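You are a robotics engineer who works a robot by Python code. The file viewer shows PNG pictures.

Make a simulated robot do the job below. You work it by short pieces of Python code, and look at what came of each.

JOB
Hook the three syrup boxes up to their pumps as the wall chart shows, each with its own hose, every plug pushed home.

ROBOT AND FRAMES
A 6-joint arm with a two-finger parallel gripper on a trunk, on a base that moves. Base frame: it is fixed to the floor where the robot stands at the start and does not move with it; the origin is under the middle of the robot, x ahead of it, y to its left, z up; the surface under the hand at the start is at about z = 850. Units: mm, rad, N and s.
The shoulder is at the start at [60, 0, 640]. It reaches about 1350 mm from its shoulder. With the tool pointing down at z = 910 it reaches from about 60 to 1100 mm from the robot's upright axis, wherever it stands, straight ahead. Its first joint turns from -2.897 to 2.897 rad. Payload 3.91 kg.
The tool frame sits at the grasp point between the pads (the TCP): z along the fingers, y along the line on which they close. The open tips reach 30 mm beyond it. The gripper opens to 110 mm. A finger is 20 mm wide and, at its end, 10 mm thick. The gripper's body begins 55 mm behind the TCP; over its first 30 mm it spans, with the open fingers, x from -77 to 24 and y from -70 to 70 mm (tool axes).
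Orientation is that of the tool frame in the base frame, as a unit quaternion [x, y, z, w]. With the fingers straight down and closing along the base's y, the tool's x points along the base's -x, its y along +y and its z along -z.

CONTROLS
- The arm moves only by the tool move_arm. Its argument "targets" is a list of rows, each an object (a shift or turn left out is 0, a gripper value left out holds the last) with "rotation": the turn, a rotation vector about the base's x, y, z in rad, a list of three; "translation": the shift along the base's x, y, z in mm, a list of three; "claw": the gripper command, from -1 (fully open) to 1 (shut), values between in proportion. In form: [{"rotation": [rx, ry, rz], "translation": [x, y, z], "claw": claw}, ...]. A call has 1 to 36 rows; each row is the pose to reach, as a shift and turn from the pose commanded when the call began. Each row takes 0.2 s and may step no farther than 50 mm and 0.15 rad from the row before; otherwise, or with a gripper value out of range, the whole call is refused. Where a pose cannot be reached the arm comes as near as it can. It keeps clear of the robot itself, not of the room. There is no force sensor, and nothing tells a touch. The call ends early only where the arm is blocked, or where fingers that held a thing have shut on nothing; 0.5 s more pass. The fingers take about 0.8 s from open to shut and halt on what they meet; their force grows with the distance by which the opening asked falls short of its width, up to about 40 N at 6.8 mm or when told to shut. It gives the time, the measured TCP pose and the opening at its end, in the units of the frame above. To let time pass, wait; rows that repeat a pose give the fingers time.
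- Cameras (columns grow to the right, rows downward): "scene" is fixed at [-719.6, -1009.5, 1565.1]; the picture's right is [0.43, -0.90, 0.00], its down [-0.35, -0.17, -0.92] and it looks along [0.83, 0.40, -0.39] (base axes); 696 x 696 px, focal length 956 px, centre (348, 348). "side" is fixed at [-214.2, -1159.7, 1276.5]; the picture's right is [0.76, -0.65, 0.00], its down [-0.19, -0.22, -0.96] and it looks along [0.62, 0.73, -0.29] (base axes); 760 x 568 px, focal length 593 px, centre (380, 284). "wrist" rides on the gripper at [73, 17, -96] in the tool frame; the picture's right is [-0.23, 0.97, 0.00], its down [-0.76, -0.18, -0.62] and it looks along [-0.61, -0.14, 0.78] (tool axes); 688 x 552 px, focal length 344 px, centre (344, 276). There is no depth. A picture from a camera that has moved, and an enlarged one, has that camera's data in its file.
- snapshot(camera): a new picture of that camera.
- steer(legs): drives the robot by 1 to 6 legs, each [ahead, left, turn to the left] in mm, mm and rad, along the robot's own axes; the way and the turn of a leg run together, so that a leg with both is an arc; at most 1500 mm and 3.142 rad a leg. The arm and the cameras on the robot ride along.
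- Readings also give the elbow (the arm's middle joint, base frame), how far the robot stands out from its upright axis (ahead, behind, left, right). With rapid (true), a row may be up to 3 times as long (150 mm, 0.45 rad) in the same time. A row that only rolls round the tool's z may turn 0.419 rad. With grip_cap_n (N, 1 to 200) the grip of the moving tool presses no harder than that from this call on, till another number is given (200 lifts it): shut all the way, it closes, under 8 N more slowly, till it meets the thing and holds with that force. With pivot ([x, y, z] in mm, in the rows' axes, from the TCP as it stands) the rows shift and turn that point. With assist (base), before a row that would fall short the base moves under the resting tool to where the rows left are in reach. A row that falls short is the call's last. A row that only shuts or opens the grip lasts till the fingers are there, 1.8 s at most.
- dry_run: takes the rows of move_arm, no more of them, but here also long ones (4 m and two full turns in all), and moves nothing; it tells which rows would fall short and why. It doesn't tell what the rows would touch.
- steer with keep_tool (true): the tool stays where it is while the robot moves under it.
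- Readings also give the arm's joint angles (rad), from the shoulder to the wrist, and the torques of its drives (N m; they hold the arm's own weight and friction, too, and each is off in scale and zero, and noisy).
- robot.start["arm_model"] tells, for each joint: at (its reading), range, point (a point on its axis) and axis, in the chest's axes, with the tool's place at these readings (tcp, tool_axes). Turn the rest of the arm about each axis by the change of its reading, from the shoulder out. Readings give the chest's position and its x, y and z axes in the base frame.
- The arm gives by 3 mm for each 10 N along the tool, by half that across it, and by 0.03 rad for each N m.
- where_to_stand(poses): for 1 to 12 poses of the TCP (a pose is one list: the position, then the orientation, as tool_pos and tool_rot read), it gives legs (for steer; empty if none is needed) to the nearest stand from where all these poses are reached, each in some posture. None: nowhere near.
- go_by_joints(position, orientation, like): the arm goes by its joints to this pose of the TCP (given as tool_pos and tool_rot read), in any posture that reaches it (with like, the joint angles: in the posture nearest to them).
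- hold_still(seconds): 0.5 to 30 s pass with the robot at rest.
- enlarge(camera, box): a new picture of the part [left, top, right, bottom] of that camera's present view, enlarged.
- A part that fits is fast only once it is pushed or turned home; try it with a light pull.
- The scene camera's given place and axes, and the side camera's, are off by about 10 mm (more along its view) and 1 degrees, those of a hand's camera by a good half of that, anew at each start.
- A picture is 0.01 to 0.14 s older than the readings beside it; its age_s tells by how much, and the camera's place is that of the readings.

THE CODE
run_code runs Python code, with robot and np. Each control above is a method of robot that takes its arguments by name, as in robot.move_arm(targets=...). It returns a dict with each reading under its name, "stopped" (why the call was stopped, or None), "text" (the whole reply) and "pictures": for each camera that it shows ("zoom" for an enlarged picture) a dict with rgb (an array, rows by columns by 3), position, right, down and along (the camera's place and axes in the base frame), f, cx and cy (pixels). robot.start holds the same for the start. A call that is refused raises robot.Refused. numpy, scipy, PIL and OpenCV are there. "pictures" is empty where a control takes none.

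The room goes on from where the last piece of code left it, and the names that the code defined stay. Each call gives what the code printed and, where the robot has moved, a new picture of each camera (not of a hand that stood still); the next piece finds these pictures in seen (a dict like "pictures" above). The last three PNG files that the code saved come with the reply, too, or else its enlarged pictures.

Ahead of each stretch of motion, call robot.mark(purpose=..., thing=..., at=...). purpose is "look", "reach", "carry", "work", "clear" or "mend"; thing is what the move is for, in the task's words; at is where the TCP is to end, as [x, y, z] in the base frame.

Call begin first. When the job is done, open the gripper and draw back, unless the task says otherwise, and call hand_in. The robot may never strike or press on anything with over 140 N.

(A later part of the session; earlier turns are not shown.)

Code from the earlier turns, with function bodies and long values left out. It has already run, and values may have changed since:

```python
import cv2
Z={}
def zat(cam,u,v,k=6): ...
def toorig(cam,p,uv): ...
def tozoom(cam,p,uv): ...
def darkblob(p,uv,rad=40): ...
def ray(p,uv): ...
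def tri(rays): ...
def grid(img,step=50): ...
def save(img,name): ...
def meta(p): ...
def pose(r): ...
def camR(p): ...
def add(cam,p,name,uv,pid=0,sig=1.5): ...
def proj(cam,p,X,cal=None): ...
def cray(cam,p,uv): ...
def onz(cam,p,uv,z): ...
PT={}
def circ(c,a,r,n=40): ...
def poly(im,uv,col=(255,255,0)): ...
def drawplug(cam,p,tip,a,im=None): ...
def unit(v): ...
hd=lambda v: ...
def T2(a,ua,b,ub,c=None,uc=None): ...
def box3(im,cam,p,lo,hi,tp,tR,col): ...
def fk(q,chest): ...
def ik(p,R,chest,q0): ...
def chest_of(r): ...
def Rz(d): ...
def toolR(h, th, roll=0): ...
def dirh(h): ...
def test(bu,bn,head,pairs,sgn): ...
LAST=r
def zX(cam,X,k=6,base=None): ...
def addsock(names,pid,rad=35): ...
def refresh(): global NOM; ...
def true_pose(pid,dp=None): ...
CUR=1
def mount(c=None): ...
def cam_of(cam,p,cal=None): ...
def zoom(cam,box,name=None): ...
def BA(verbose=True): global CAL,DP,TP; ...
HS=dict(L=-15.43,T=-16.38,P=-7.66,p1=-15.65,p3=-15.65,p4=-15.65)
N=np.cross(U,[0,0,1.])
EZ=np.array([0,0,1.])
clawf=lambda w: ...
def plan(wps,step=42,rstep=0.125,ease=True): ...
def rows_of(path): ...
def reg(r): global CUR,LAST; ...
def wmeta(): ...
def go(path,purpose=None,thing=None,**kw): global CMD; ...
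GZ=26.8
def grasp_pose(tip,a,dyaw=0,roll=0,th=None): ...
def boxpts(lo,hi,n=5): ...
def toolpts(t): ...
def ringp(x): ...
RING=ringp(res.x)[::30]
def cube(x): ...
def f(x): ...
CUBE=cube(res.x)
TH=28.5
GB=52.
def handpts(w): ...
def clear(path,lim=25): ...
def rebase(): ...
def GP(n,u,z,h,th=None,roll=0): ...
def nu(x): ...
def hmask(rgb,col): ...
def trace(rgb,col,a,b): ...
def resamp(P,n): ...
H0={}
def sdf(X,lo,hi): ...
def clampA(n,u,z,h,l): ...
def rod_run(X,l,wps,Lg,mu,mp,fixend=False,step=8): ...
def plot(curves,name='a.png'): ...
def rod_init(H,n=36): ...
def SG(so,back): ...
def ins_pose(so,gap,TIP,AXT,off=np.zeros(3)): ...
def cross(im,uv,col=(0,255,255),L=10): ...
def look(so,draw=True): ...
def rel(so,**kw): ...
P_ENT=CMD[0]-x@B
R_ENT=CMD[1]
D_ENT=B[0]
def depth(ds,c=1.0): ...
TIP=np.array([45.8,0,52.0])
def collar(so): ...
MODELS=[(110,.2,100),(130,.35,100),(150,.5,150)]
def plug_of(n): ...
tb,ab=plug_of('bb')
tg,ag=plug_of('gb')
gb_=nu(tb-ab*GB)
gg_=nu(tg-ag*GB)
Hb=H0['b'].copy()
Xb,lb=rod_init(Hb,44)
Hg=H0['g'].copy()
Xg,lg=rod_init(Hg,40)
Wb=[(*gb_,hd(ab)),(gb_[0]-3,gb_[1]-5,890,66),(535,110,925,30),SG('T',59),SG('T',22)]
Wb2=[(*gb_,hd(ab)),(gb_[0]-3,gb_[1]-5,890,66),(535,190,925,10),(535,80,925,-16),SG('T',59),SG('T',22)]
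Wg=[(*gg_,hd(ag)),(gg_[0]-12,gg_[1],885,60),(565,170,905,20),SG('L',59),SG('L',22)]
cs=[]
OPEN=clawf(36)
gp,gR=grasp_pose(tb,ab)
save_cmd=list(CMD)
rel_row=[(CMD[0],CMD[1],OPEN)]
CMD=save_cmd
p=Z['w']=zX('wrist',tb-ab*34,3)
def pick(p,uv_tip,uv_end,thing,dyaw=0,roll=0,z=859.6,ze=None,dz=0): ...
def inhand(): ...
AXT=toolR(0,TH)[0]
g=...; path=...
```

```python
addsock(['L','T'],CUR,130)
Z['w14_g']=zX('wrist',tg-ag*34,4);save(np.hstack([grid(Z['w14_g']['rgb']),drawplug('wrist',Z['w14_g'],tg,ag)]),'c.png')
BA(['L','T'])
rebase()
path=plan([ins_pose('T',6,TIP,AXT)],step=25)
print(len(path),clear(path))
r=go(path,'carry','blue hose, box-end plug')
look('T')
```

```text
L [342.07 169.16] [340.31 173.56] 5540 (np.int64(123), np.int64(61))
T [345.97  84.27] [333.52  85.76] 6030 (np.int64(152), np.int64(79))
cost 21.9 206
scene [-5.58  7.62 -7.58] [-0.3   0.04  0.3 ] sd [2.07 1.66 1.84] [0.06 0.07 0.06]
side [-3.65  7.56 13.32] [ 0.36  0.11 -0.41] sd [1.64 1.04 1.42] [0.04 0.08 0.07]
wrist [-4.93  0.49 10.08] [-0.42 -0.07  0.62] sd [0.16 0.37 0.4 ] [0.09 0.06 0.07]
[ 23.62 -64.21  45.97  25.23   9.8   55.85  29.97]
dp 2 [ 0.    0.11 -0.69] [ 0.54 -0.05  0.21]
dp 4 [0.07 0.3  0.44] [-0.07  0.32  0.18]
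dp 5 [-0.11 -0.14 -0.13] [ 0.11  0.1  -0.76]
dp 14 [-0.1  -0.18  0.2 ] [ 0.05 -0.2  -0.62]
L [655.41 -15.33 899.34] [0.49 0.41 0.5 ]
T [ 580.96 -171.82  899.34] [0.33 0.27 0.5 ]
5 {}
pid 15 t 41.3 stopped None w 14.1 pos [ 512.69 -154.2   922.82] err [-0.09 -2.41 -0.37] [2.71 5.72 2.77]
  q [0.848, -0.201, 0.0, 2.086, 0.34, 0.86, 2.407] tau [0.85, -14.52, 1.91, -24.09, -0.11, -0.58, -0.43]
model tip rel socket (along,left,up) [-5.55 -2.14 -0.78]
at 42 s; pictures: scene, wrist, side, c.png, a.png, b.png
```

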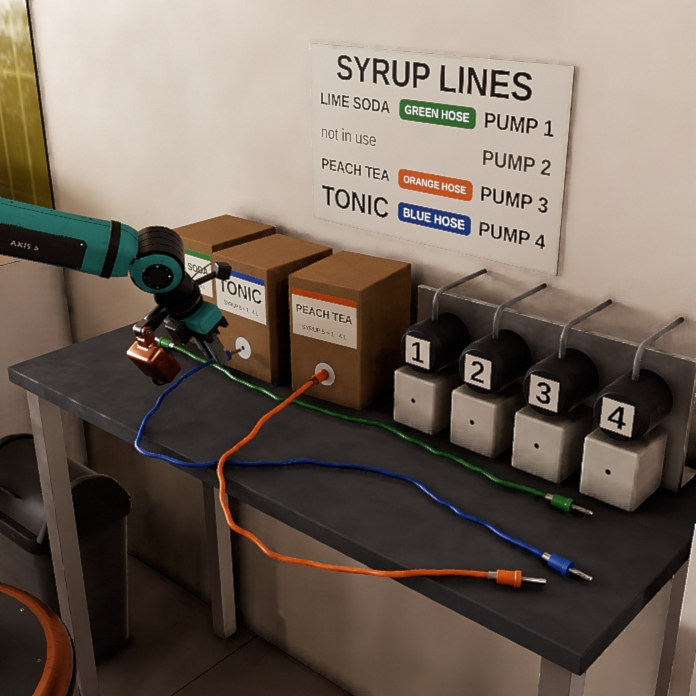

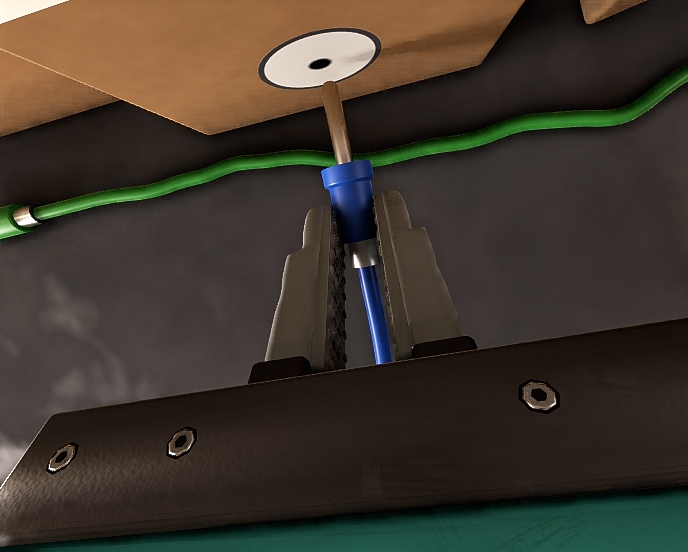

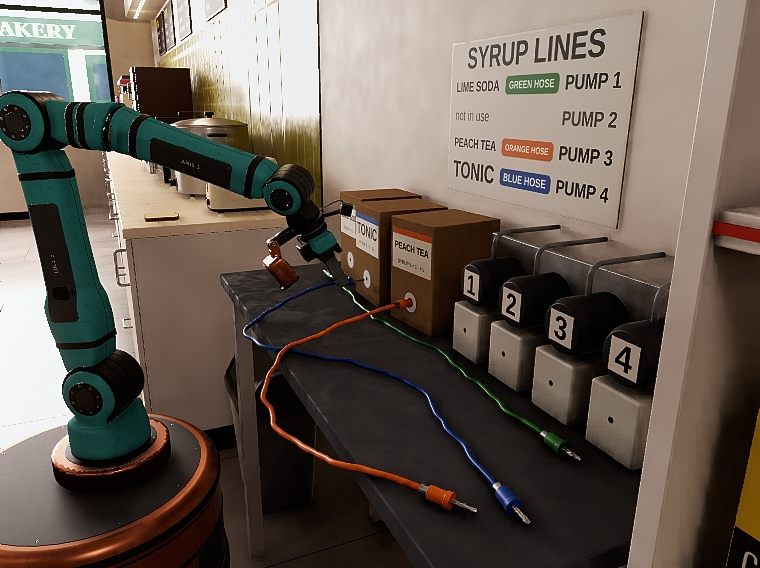

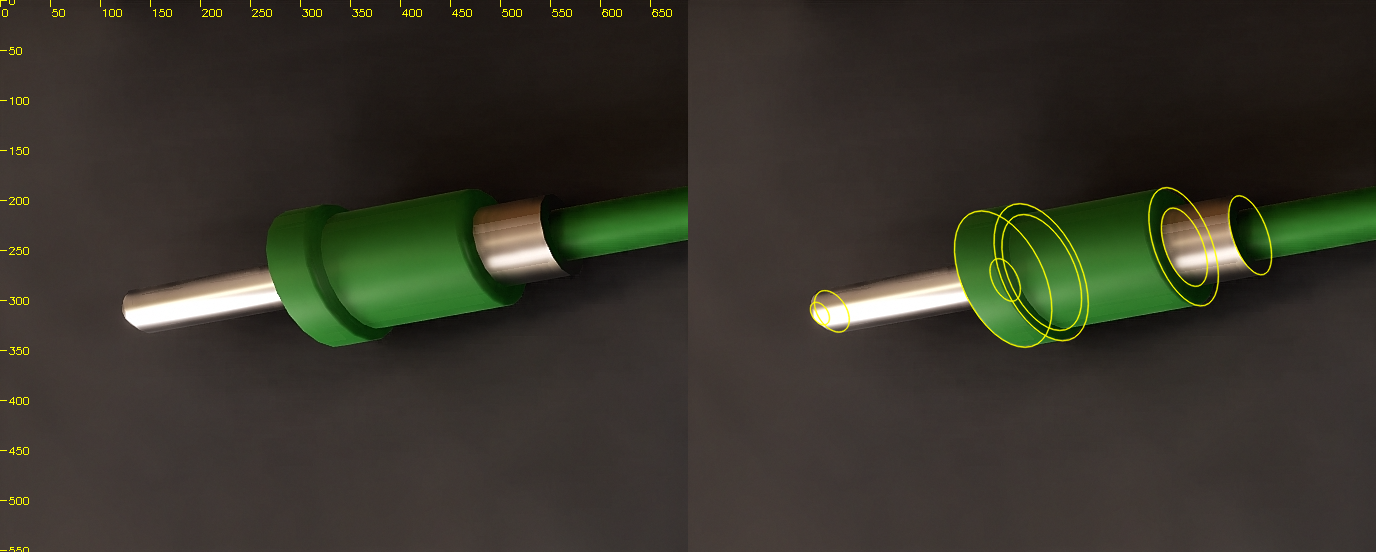

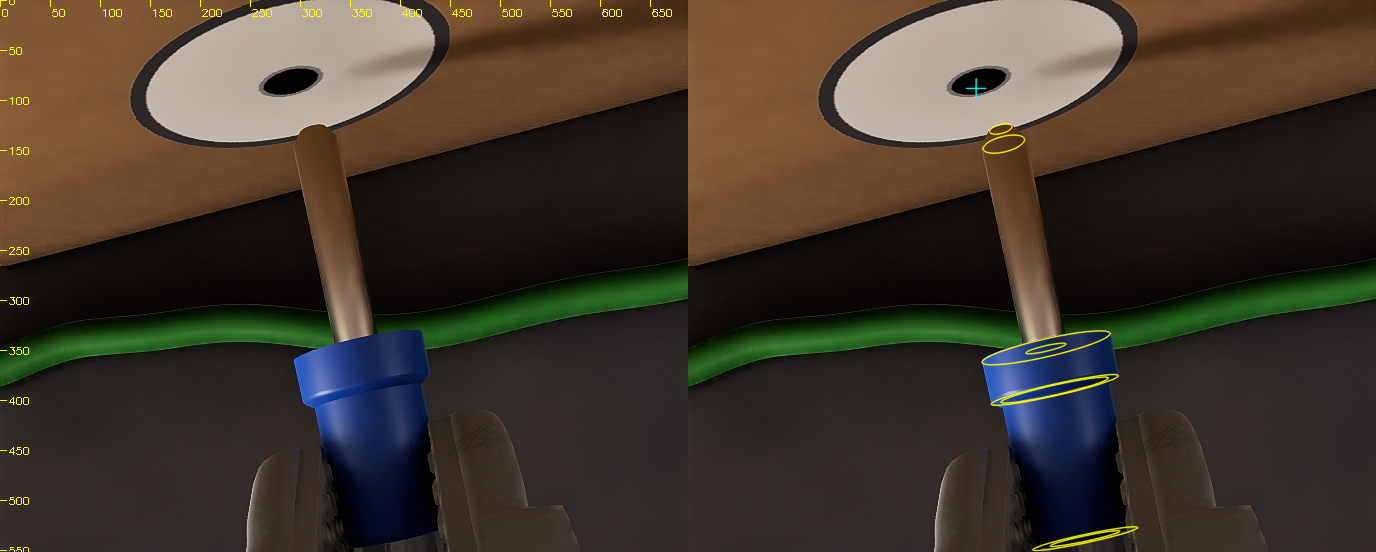

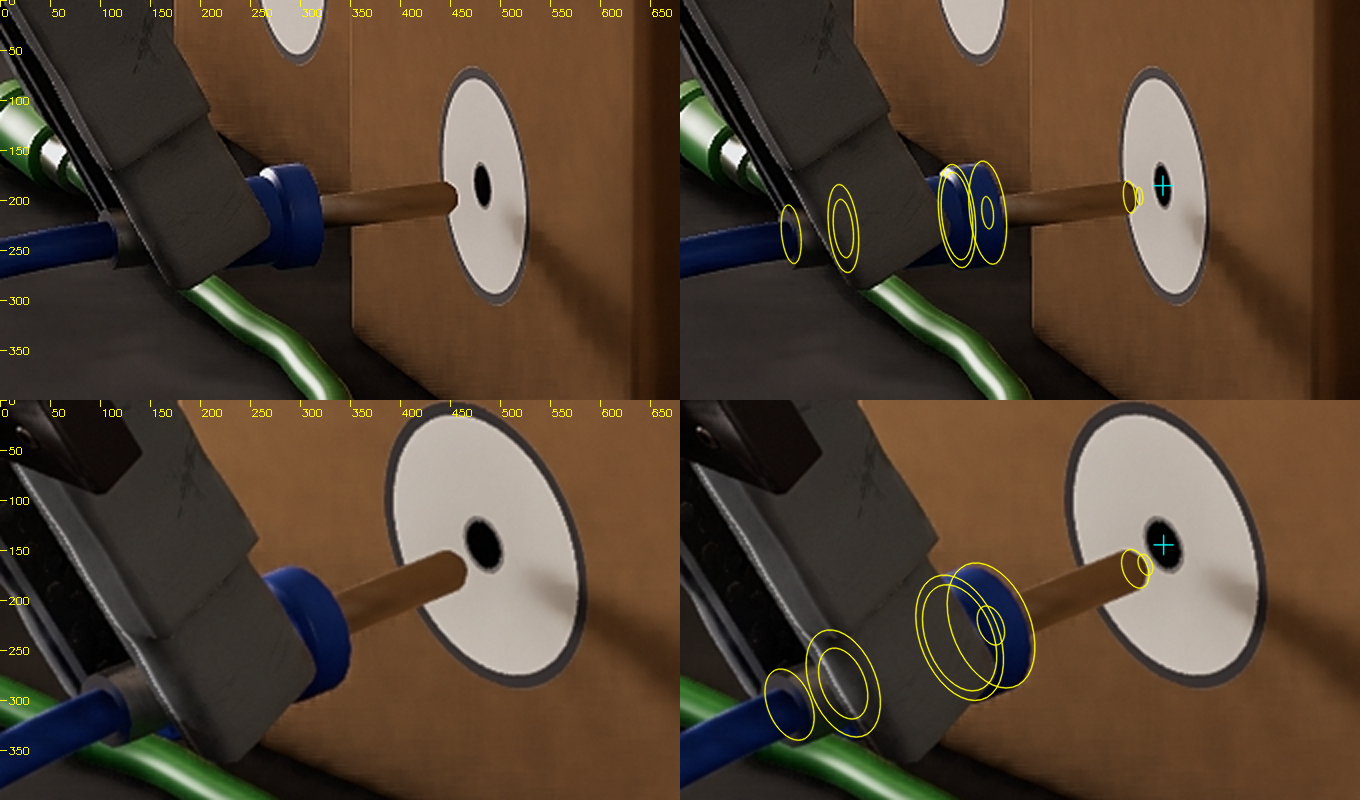

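```python
def insert(so,x,B,thing):
    global P_ENT,R_ENT,D_ENT
    P_ENT=CMD[0]-x@B; R_ENT=CMD[1]; D_ENT=B[0]; e0=(true_pose(CUR)[0]-CMD[0])@D_ENT
    dep=lambda: (true_pose(CUR)[0]-P_ENT)@D_ENT-e0
    go(depth([-3.5,0,5,11]),'work',thing);print('depth',dep())
    if dep()<7: look(so);return
    go(depth([18,25,31,36]),'work',thing+', pressed home');print('depth',dep());c1=collar(so)
    if dep()<28.5: look(so);return
    go(depth([31,27.3]),'work',thing+', light pull');print('depth',dep());c2=collar(so)
    look(so);save(np.vstack([c1,c2]),'c.png')
x,B=rel('T',wrist=(312.5,130),side=(454.5,196.5),scene=(459,166.5))
insert('T',x,B,'blue hose plug into the tonic box')
```

```text
tip rel (along,left,up) [-6.31 -1.51 -0.98] res [ 0.1  -0.25 -0.08  0.08 -0.24  0.03] {'wrist': array([290.95,  81.57]), 'side': array([482.93, 185.7 ]), 'scene': array([483.59, 144.89])}
pid 16 t 42.9 stopped None w 14.0 pos [ 528.53 -156.46  924.61] err [-1.28 -1.24  0.44] [7.79 7.18 0.35]
  q [0.827, -0.176, 0.0, 2.061, 0.333, 0.857, 2.435] tau [-0.23, -16.29, 1.41, -25.76, 0.47, -0.87, -0.34]
depth 9.52308574641203
pid 17 t 44.0 stopped None w 14.1 pos [ 549.36 -163.11  923.01] err [-4.44 -0.84 -1.16] [ 9.78 12.7   0.81]
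  q [0.801, -0.141, 0.0, 2.03, 0.312, 0.853, 2.47] tau [-4.42, -16.35, 1.58, -30.31, 1.73, -3.1, -0.5]
depth 31.37985737370995
pid 18 t 44.8 stopped None w 14.2 pos [ 548.81 -161.64  923.88] err [ 3.36 -1.82 -0.29] [ 5.11 -2.93 -2.28]
  q [0.808, -0.15, 0.0, 2.04, 0.332, 0.838, 2.452] tau [2.09, -21.34, 1.77, -21.83, -0.52, 0.86, -0.34]
depth 30.44386968872005
model tip rel socket (along,left,up) [31.38  0.69  0.78]
at 45 s; pictures: scene, wrist, side, a.png, b.png, c.png
```

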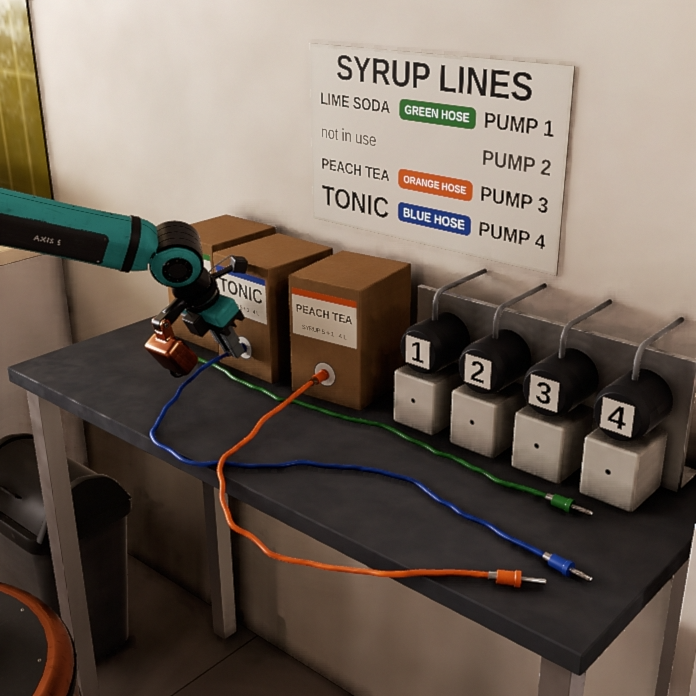

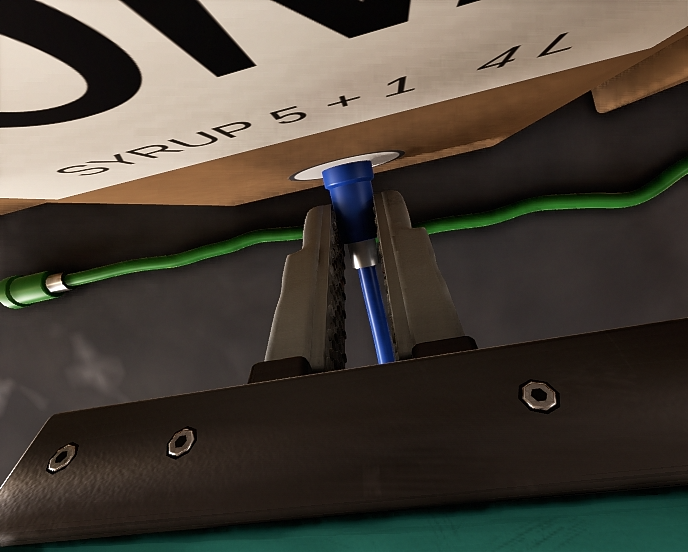

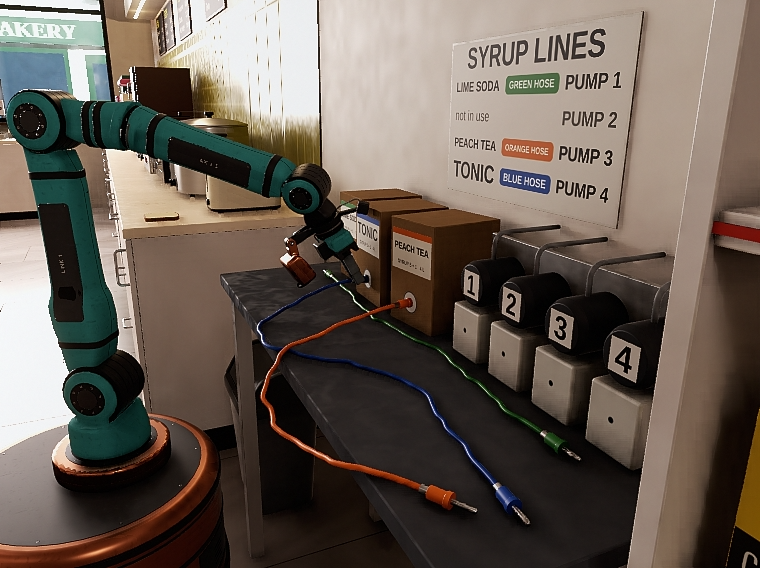

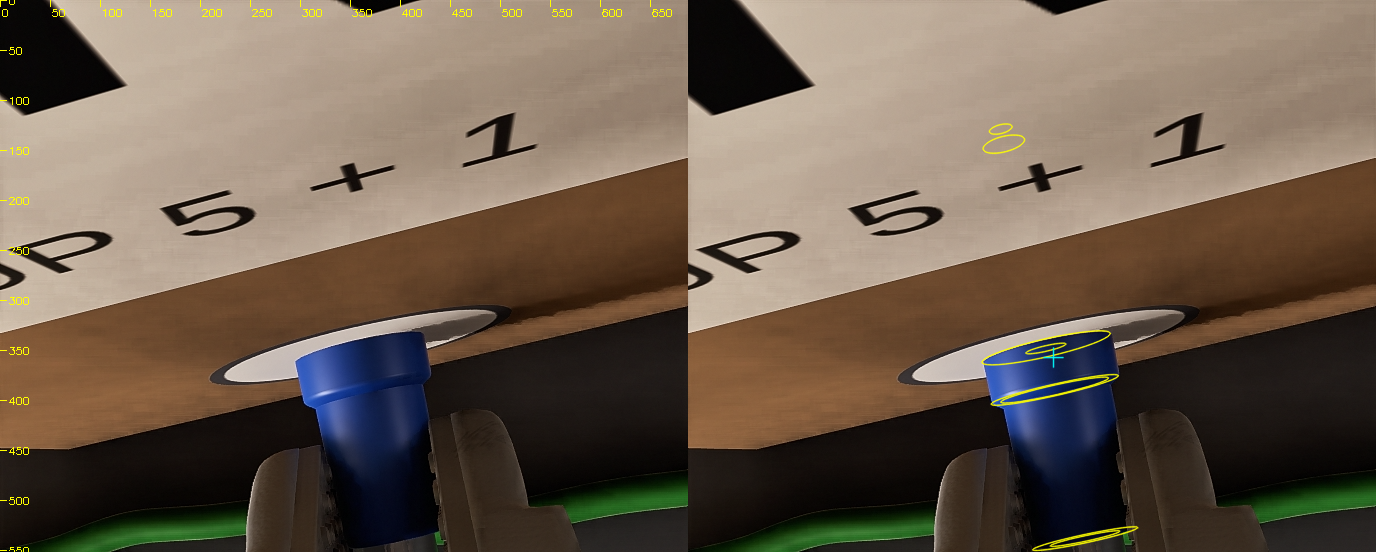

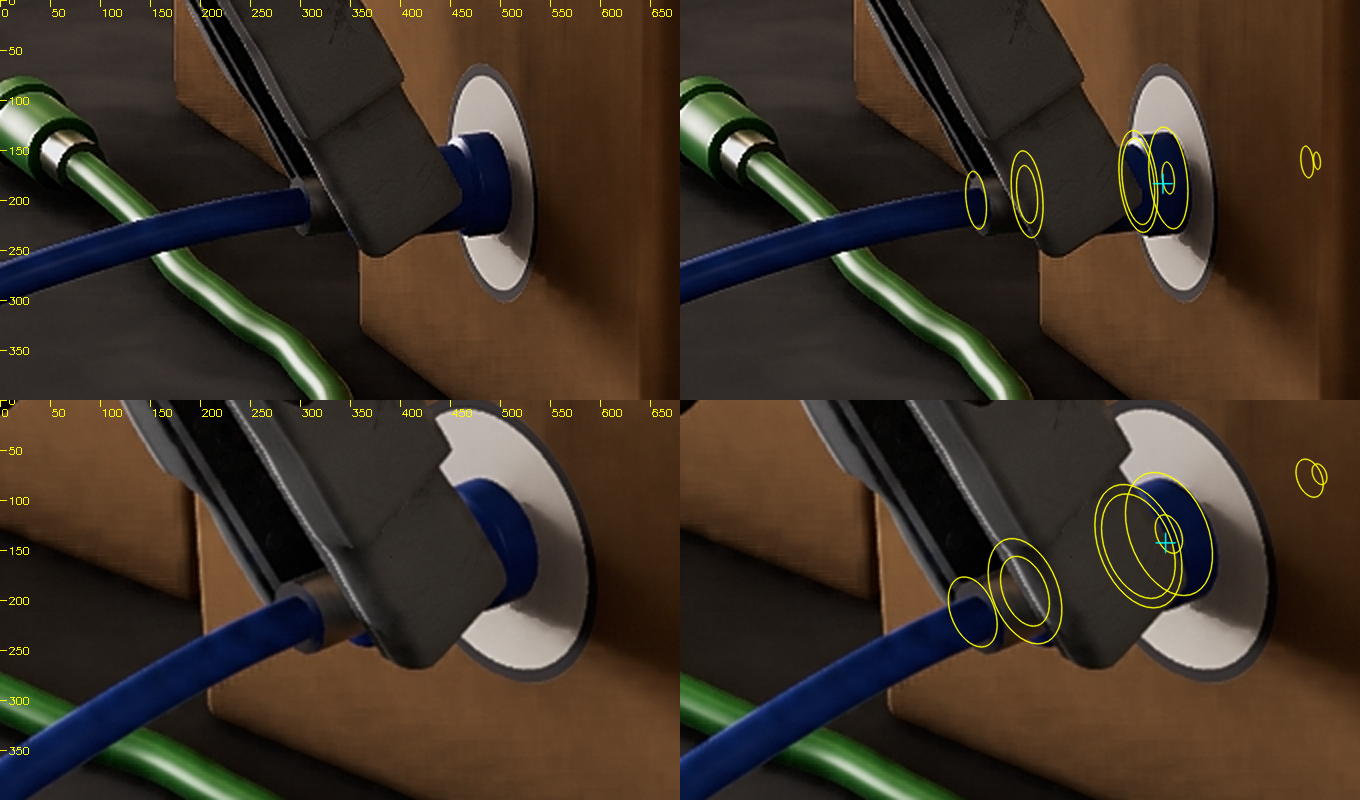

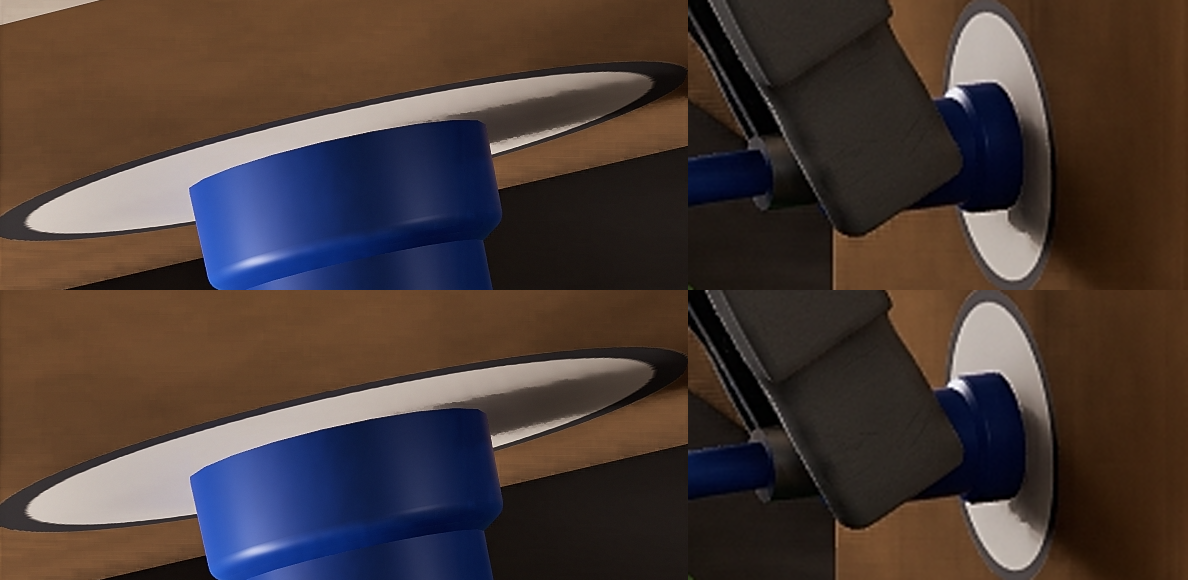

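```python
def BAfreeze(): pass
PT['T']=PT['T']+dirh(HS['T'])*1.7
def drum(p,R,q0):
    ch=chest_of(LAST);q,_=ik(p,R,ch,q0);el=fk(q,ch)[2][3];c=p+R@[0,0,-205];ax=unit(np.cross(c-el,R[:,2]))
    return np.vstack([circ(c+ax*k,ax,46,24) for k in(-42,-21,0,21,42)])
def boxdist(W):
    ds={}
    for b in ['L','T','P','p1','p2','p3','p4']:
        a=dirh(HS.get(b,-15.65)); l=np.cross(EZ,a); q=(W-PT[b])@np.array([a,l,EZ]).T
        lo,hi=([0,-70,-50],[165,70,161]) if b in 'LTP' else ([0,-43,-50],[120,43,125])
        e=np.maximum(np.array(lo)-q,q-np.array(hi)); ds[b]=round(float((np.linalg.norm(np.maximum(e,0),axis=1)+np.minimum(e.max(1),0)).min()),1)
    return {k:v for k,v in ds.items() if v<30}
tp,tR=true_pose(CUR);W=drum(tp,tR,LAST['joint angles']);ims=[]
for cam in('side','scene'):
    p=zX(cam,tp+tR@[-30,0,-120],4);im=p['rgb'].copy();poly(im,proj(cam,p,W))
    for uv in proj(cam,p,tp+handpts(14)['orange']@tR.T): cv2.circle(im,(int(uv[0]),int(uv[1])),1,(0,255,255),-1)
    ims.append(im[:568] if cam=='side' else im[64:632])
save(np.hstack(ims),'a.png')
for dy,ro,off in[(-10,-6,0),(-9,-5,3),(-8,-5,4),(-9,-6,2),(-10,-8,0),(-6,-4,8)]:
    gp,gR=grasp_pose(tg,ag,dy,ro);gp=gp-N*off+EZ*1
    print(dy,ro,off,{k:v[0] for k,v in clear([(gp,gR,clawf(30))],15).items() if k[0]!='wrist'},boxdist(drum(gp,gR,[.6,0,0,1.9,.5,1.4,1.1])))
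```

```text
-10 -6 0 {('rail', 'L'): 3.4, ('orange', 'table'): 11.4, ('orange', 'T'): 4.9, ('f1', 'table'): 4.6, ('f2', 'table'): 0.4} {'L': 27.8, 'T': 13.9}
-9 -5 3 {('rail', 'L'): 4.4, ('orange', 'table'): 11.4, ('orange', 'T'): 5.5, ('f1', 'table'): 4.4, ('f2', 'table'): 0.9} {'L': 25.6, 'T': 11.7}
-8 -5 4 {('rail', 'L'): 4.9, ('orange', 'table'): 11.4, ('orange', 'T'): 4.6, ('f1', 'table'): 4.4, ('f2', 'table'): 0.9} {'L': 24.7, 'T': 10.7}
-9 -6 2 {('rail', 'L'): 4.9, ('orange', 'table'): 11.4, ('orange', 'T'): 5.0, ('f1', 'table'): 4.6, ('f2', 'table'): 0.4} {'L': 27.9, 'T': 13.5}
-10 -8 0 {('rail', 'L'): 6.5, ('orange', 'table'): 11.4, ('orange', 'T'): 5.7, ('f1', 'table'): 5.2, ('f2', 'table'): -0.4} {'T': 19.6}
-6 -4 8 {('rail', 'L'): 6.6, ('orange', 'table'): 11.4, ('orange', 'T'): 4.4, ('f1', 'table'): 4.1, ('f2', 'table'): 1.3} {'L': 21.5, 'T': 8.2}
at 45 s; pictures: a.png
```

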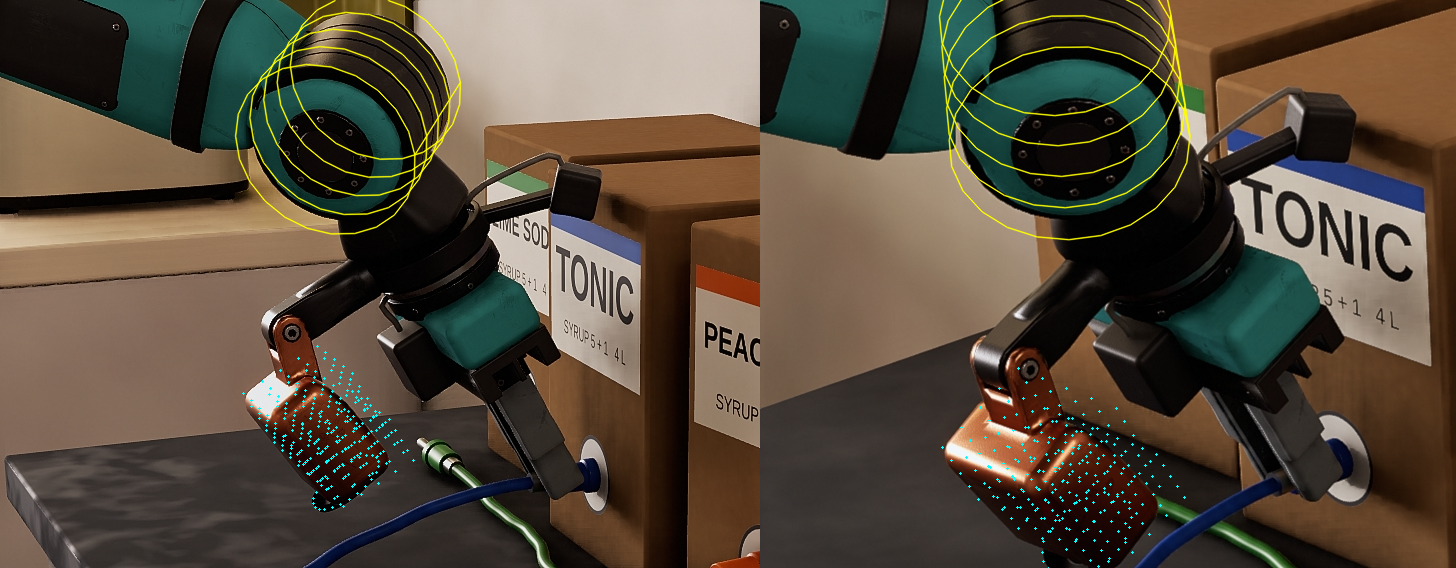

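```python
def handpts(w):
    return dict(rail=boxpts([-24,-55.5,-103],[24,55.5,-56]),orange=np.vstack([boxpts([-111,-26,-70],[-76,37,-44]),boxpts([-120,-26,-102],[-80,37,-70]),RING+[0,0,-1]]),cam=CUBE[::12],
      f1=boxpts([-10,w/2,-56],[10,w/2+10,30]),f2=boxpts([-10,-w/2-10,-56],[10,-w/2,30]),neck=np.vstack([np.c_[42*np.cos(t_),42*np.sin(t_),0*t_+z] for z in(-120,-140,-160) for t_ in [np.linspace(0,6.28,24)]]))
def leave(thing,wps,thing2,w=30):
    global CMD
    c=clawf(w);keep=list(CMD);first=[(CMD[0],CMD[1],c)];CMD[2]=c
    path=plan(wps);CMD=keep;return first+path
gp,gR=grasp_pose(tg,ag,-9,-5);gp=gp-N*2.5+EZ*.7
g=nu(CMD[0]+CMD[1]@[0,0,GZ])
path=leave('',[GP(g[0]-28,g[1]+3,935,-14),GP(555,130,930,40),(gp+EZ*35-N*5,gR)],'')
print(len(path),clear(path),[boxdist(drum(p,R,[.6,0,0,1.9,.5,1.2,1.6])) for p,R,c in path[-4:]])
r=go(path[:3],'clear','blue hose, box-end plug')
r=go(path[3:],'reach','green hose, box-end plug')
p=Z['w']=zX('wrist',tg-ag*34,3); save(np.hstack([grid(p['rgb']),drawplug('wrist',p,tg,ag)]),'a.png')
tp,tR=true_pose(CUR);save(zX('scene',tp+tR@[-60,0,-50],4)['rgb'],'b.png')
```

```text
15 {('cam', 'T'): (11.4, 0), ('f1', 'T'): (16.0, 0), ('f2', 'T'): (16.0, 0), ('rail', 'T'): (20.2, 12), ('rail', 'L'): (8.9, 14), ('orange', 'T'): (10.1, 14), ('neck', 'T'): (22.2, 14)} [{}, {}, {}, {'T': 27.8}]
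pid 19 t 46.2 stopped None w 30.2 pos [ 520.25 -148.99  958.51] err [ 0.56 -0.93 -0.03] [ 1.57  3.67 -2.17]
  q [0.845, -0.201, 0.0, 2.019, 0.358, 0.949, 2.342] tau [0.86, -15.72, 0.93, -24.23, 0.13, -0.53, -0.39]
pid 20 t 49.2 stopped None w 30.2 pos [600.32   4.01 919.29] err [-1.31 -1.06  0.53] [-1.64  6.26  0.57]
  q [0.604, -0.091, 0.0, 1.99, 0.524, 1.288, 1.222] tau [1.37, -20.41, 1.67, -23.13, 0.34, -0.11, -0.43]
at 49 s; pictures: scene, wrist, side, a.png, b.png
```

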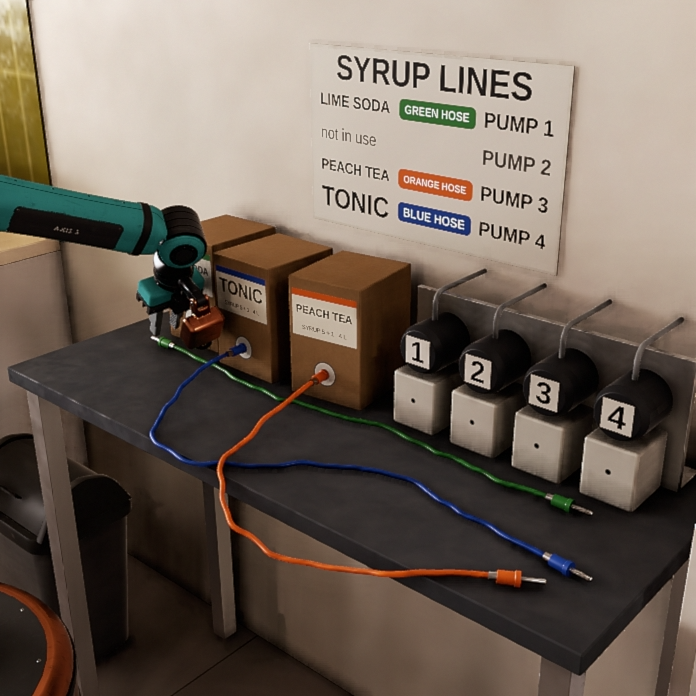

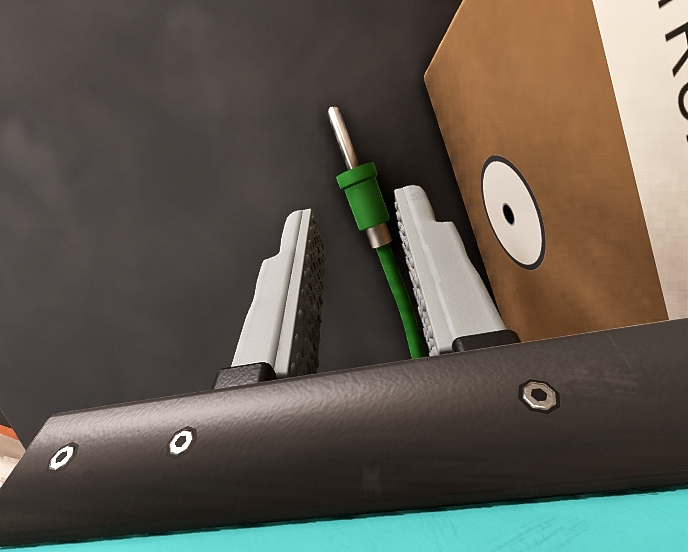

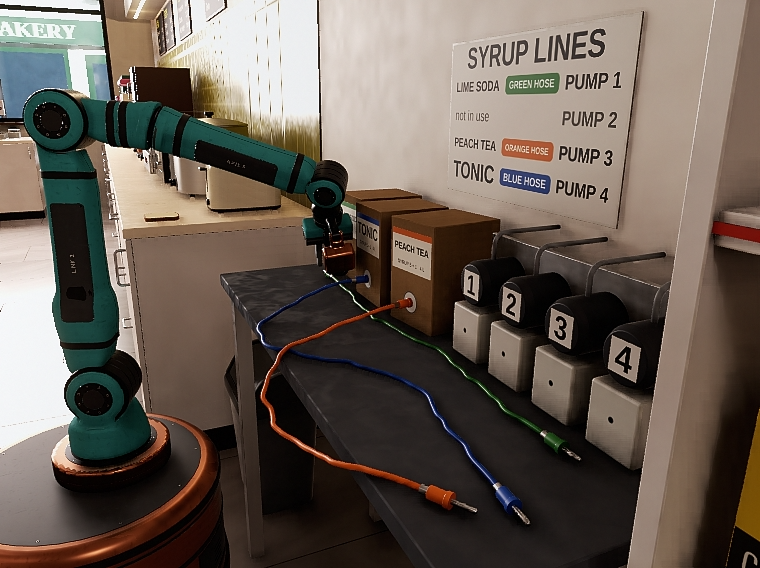

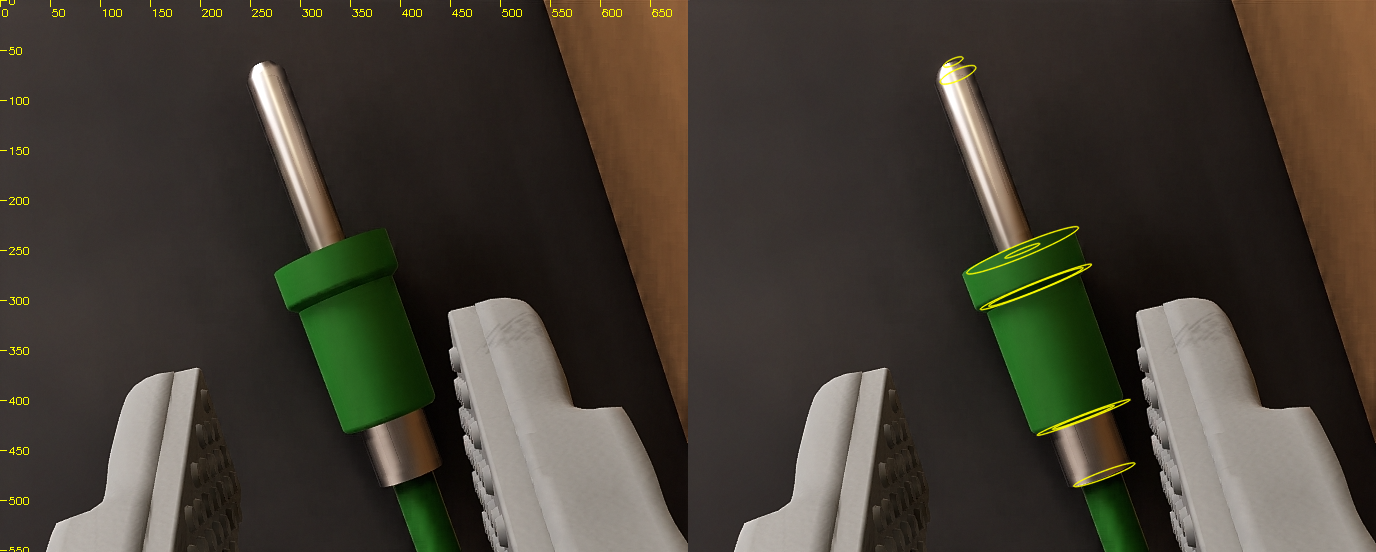

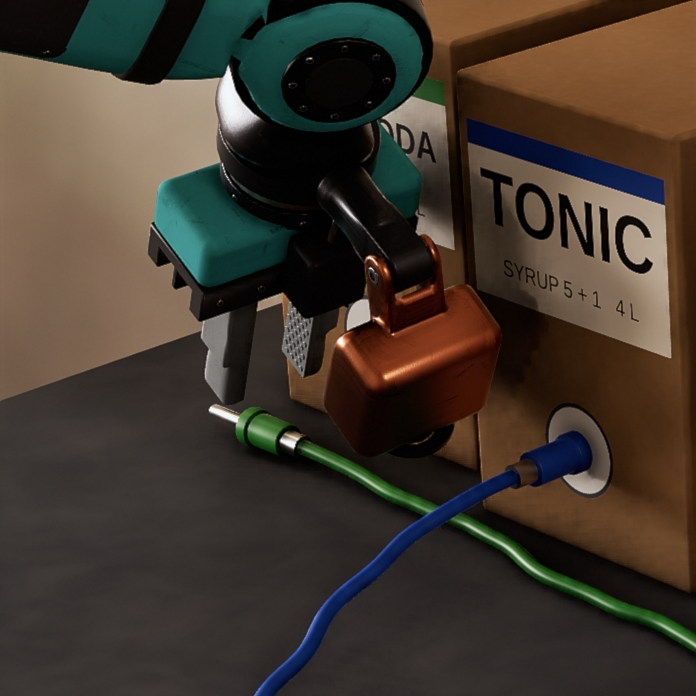

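```python
def pick(p,uv_tip,uv_end,thing,dyaw=0,roll=0,z=859.4,ze=None,off=np.zeros(3)):
    t=onz('wrist',p,uv_tip,z);e=onz('wrist',p,uv_end,ze or z);ax=unit(t-e);print('plug',nu(t),hd(ax),'len',np.linalg.norm(t-e));t=(t+e)/2+34*ax
    rebase();gp,gR=grasp_pose(t,ax,dyaw,roll);gp=gp+off;path=plan([(gp+EZ*16,gR),(gp,gR)],step=22);path.append((gp,gR,1.0));print(clear(path,15))
    go(path,'reach',thing);return t,ax
t,ax=pick(Z['w'],(262.5,63),(413.5,475.5),'green hose, box-end plug',-9,-5,off=-N*2+EZ*.7+ag*1)
inhand()
tp,tR=true_pose(CUR);p=zX('scene',tp+tR@[-35,0,0]);save(np.hstack([p['rgb'],drawplug('scene',p,tp+tR@TIP,tR@AXT)]),'b.png')
```

```text
plug [589.41 231.48 859.4 ] 74.04966438991202 len 68.06678078043267
{('rail', 'L'): (3.8, 1), ('orange', 'T'): (5.1, 1), ('f1', 'table'): (3.2, 3), ('f2', 'table'): (0.4, 2), ('orange', 'table'): (10.9, 2)}
pid 21 t 50.7 stopped None w 14.9 pos [606.92   4.79 883.37] err [ 0.13  0.07 -0.19] [-0.82 -2.91  1.19]
  q [0.597, -0.068, 0.0, 2.037, 0.543, 1.22, 1.183] tau [-0.78, -21.16, 0.98, -23.22, 0.46, -0.09, -0.28]
at 51 s; pictures: scene, wrist, side, c.png, b.png
```

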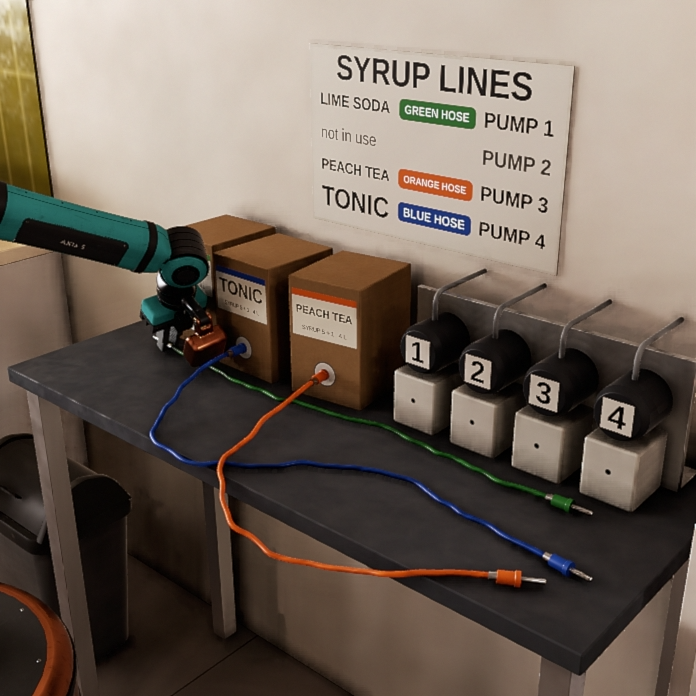

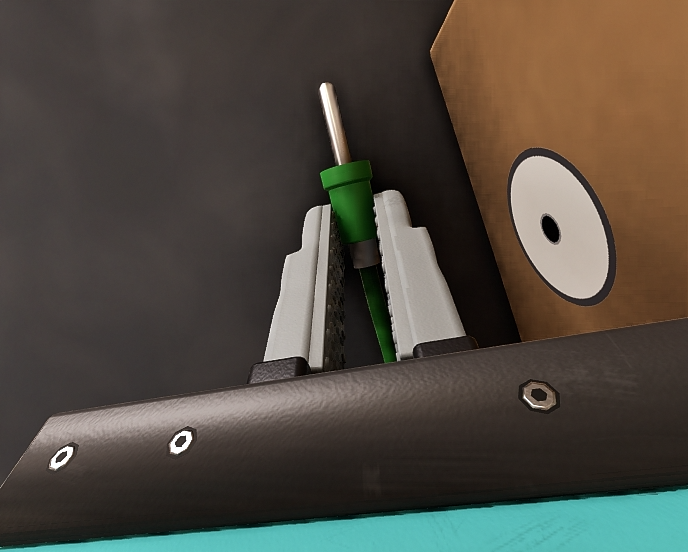

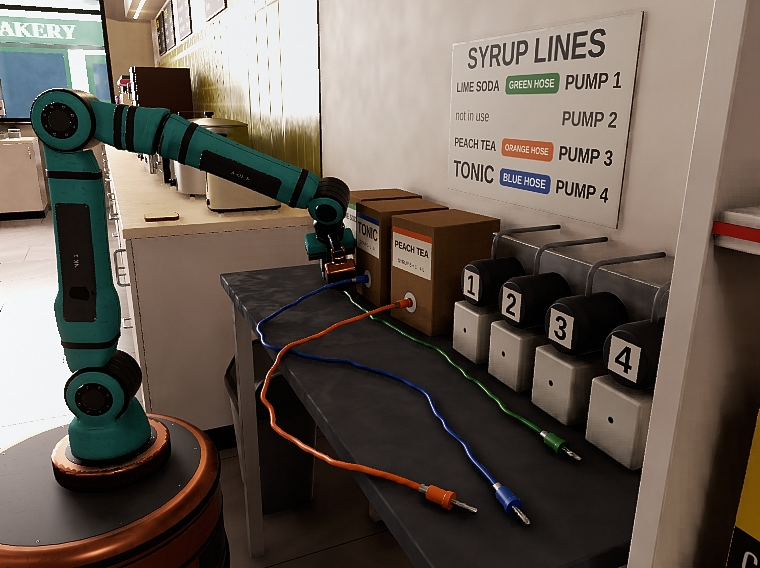

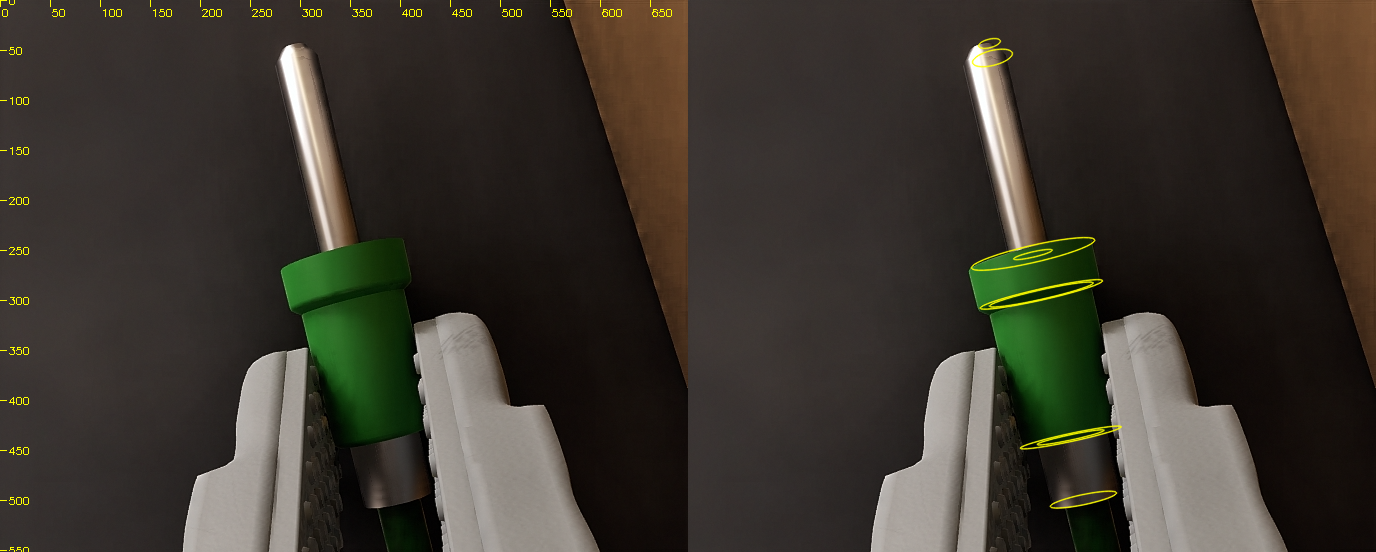

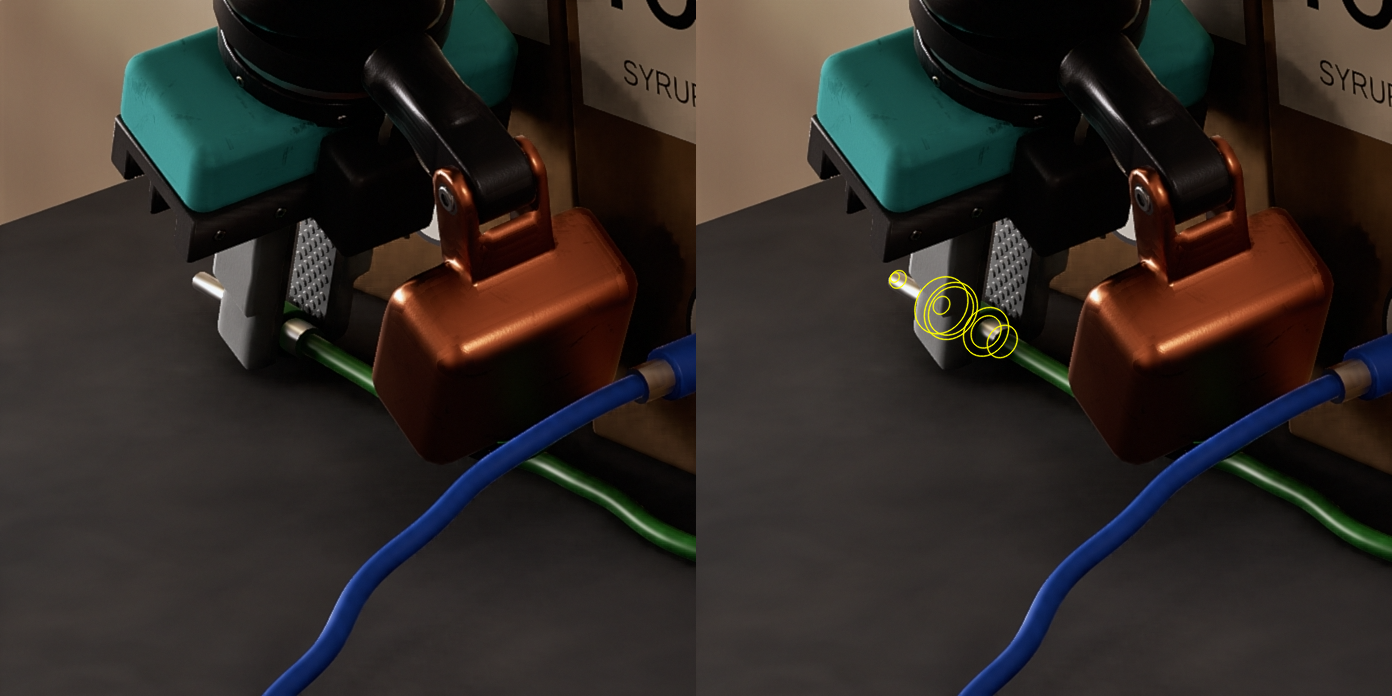

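```python
addsock(['L'],CUR,150)
g=nu(CMD[0]+CMD[1]@[0,0,GZ]);print(g)
path=plan([GP(g[0]-9,g[1]+1,885,58,roll=-4),GP(570,172,902,20),ins_pose('L',6,TIP,AXT)])
print(len(path),clear(path),robot.dry_run(targets=rows_of(path))['text'])
r=go(path,'carry','green hose, box-end plug')
look('L')
```

```text
L [344.7  273.67] [338.75 270.74] 11824 (np.int64(108), np.int64(165))
[587.13 180.45 860.1 ]
13 {('rail', 'L'): (10.3, 0), ('orange', 'T'): (18.0, 0), ('f1', 'table'): (18.8, 0), ('f2', 'table'): (16.9, 0)} every row is in reach
pid 22 t 53.8 stopped None w 14.8 pos [588.69   4.76 923.37] err [1.78 1.19 0.19] [-3.85 -2.29  1.58]
  q [0.463, -0.265, 0.0, 2.14, 0.127, 0.778, 2.88] tau [-0.24, -10.91, 1.42, -24.92, -0.15, -0.54, -0.38]
model tip rel socket (along,left,up) [-4.52  1.65  0.4 ]
at 54 s; pictures: scene, wrist, side, a.png, b.png
```

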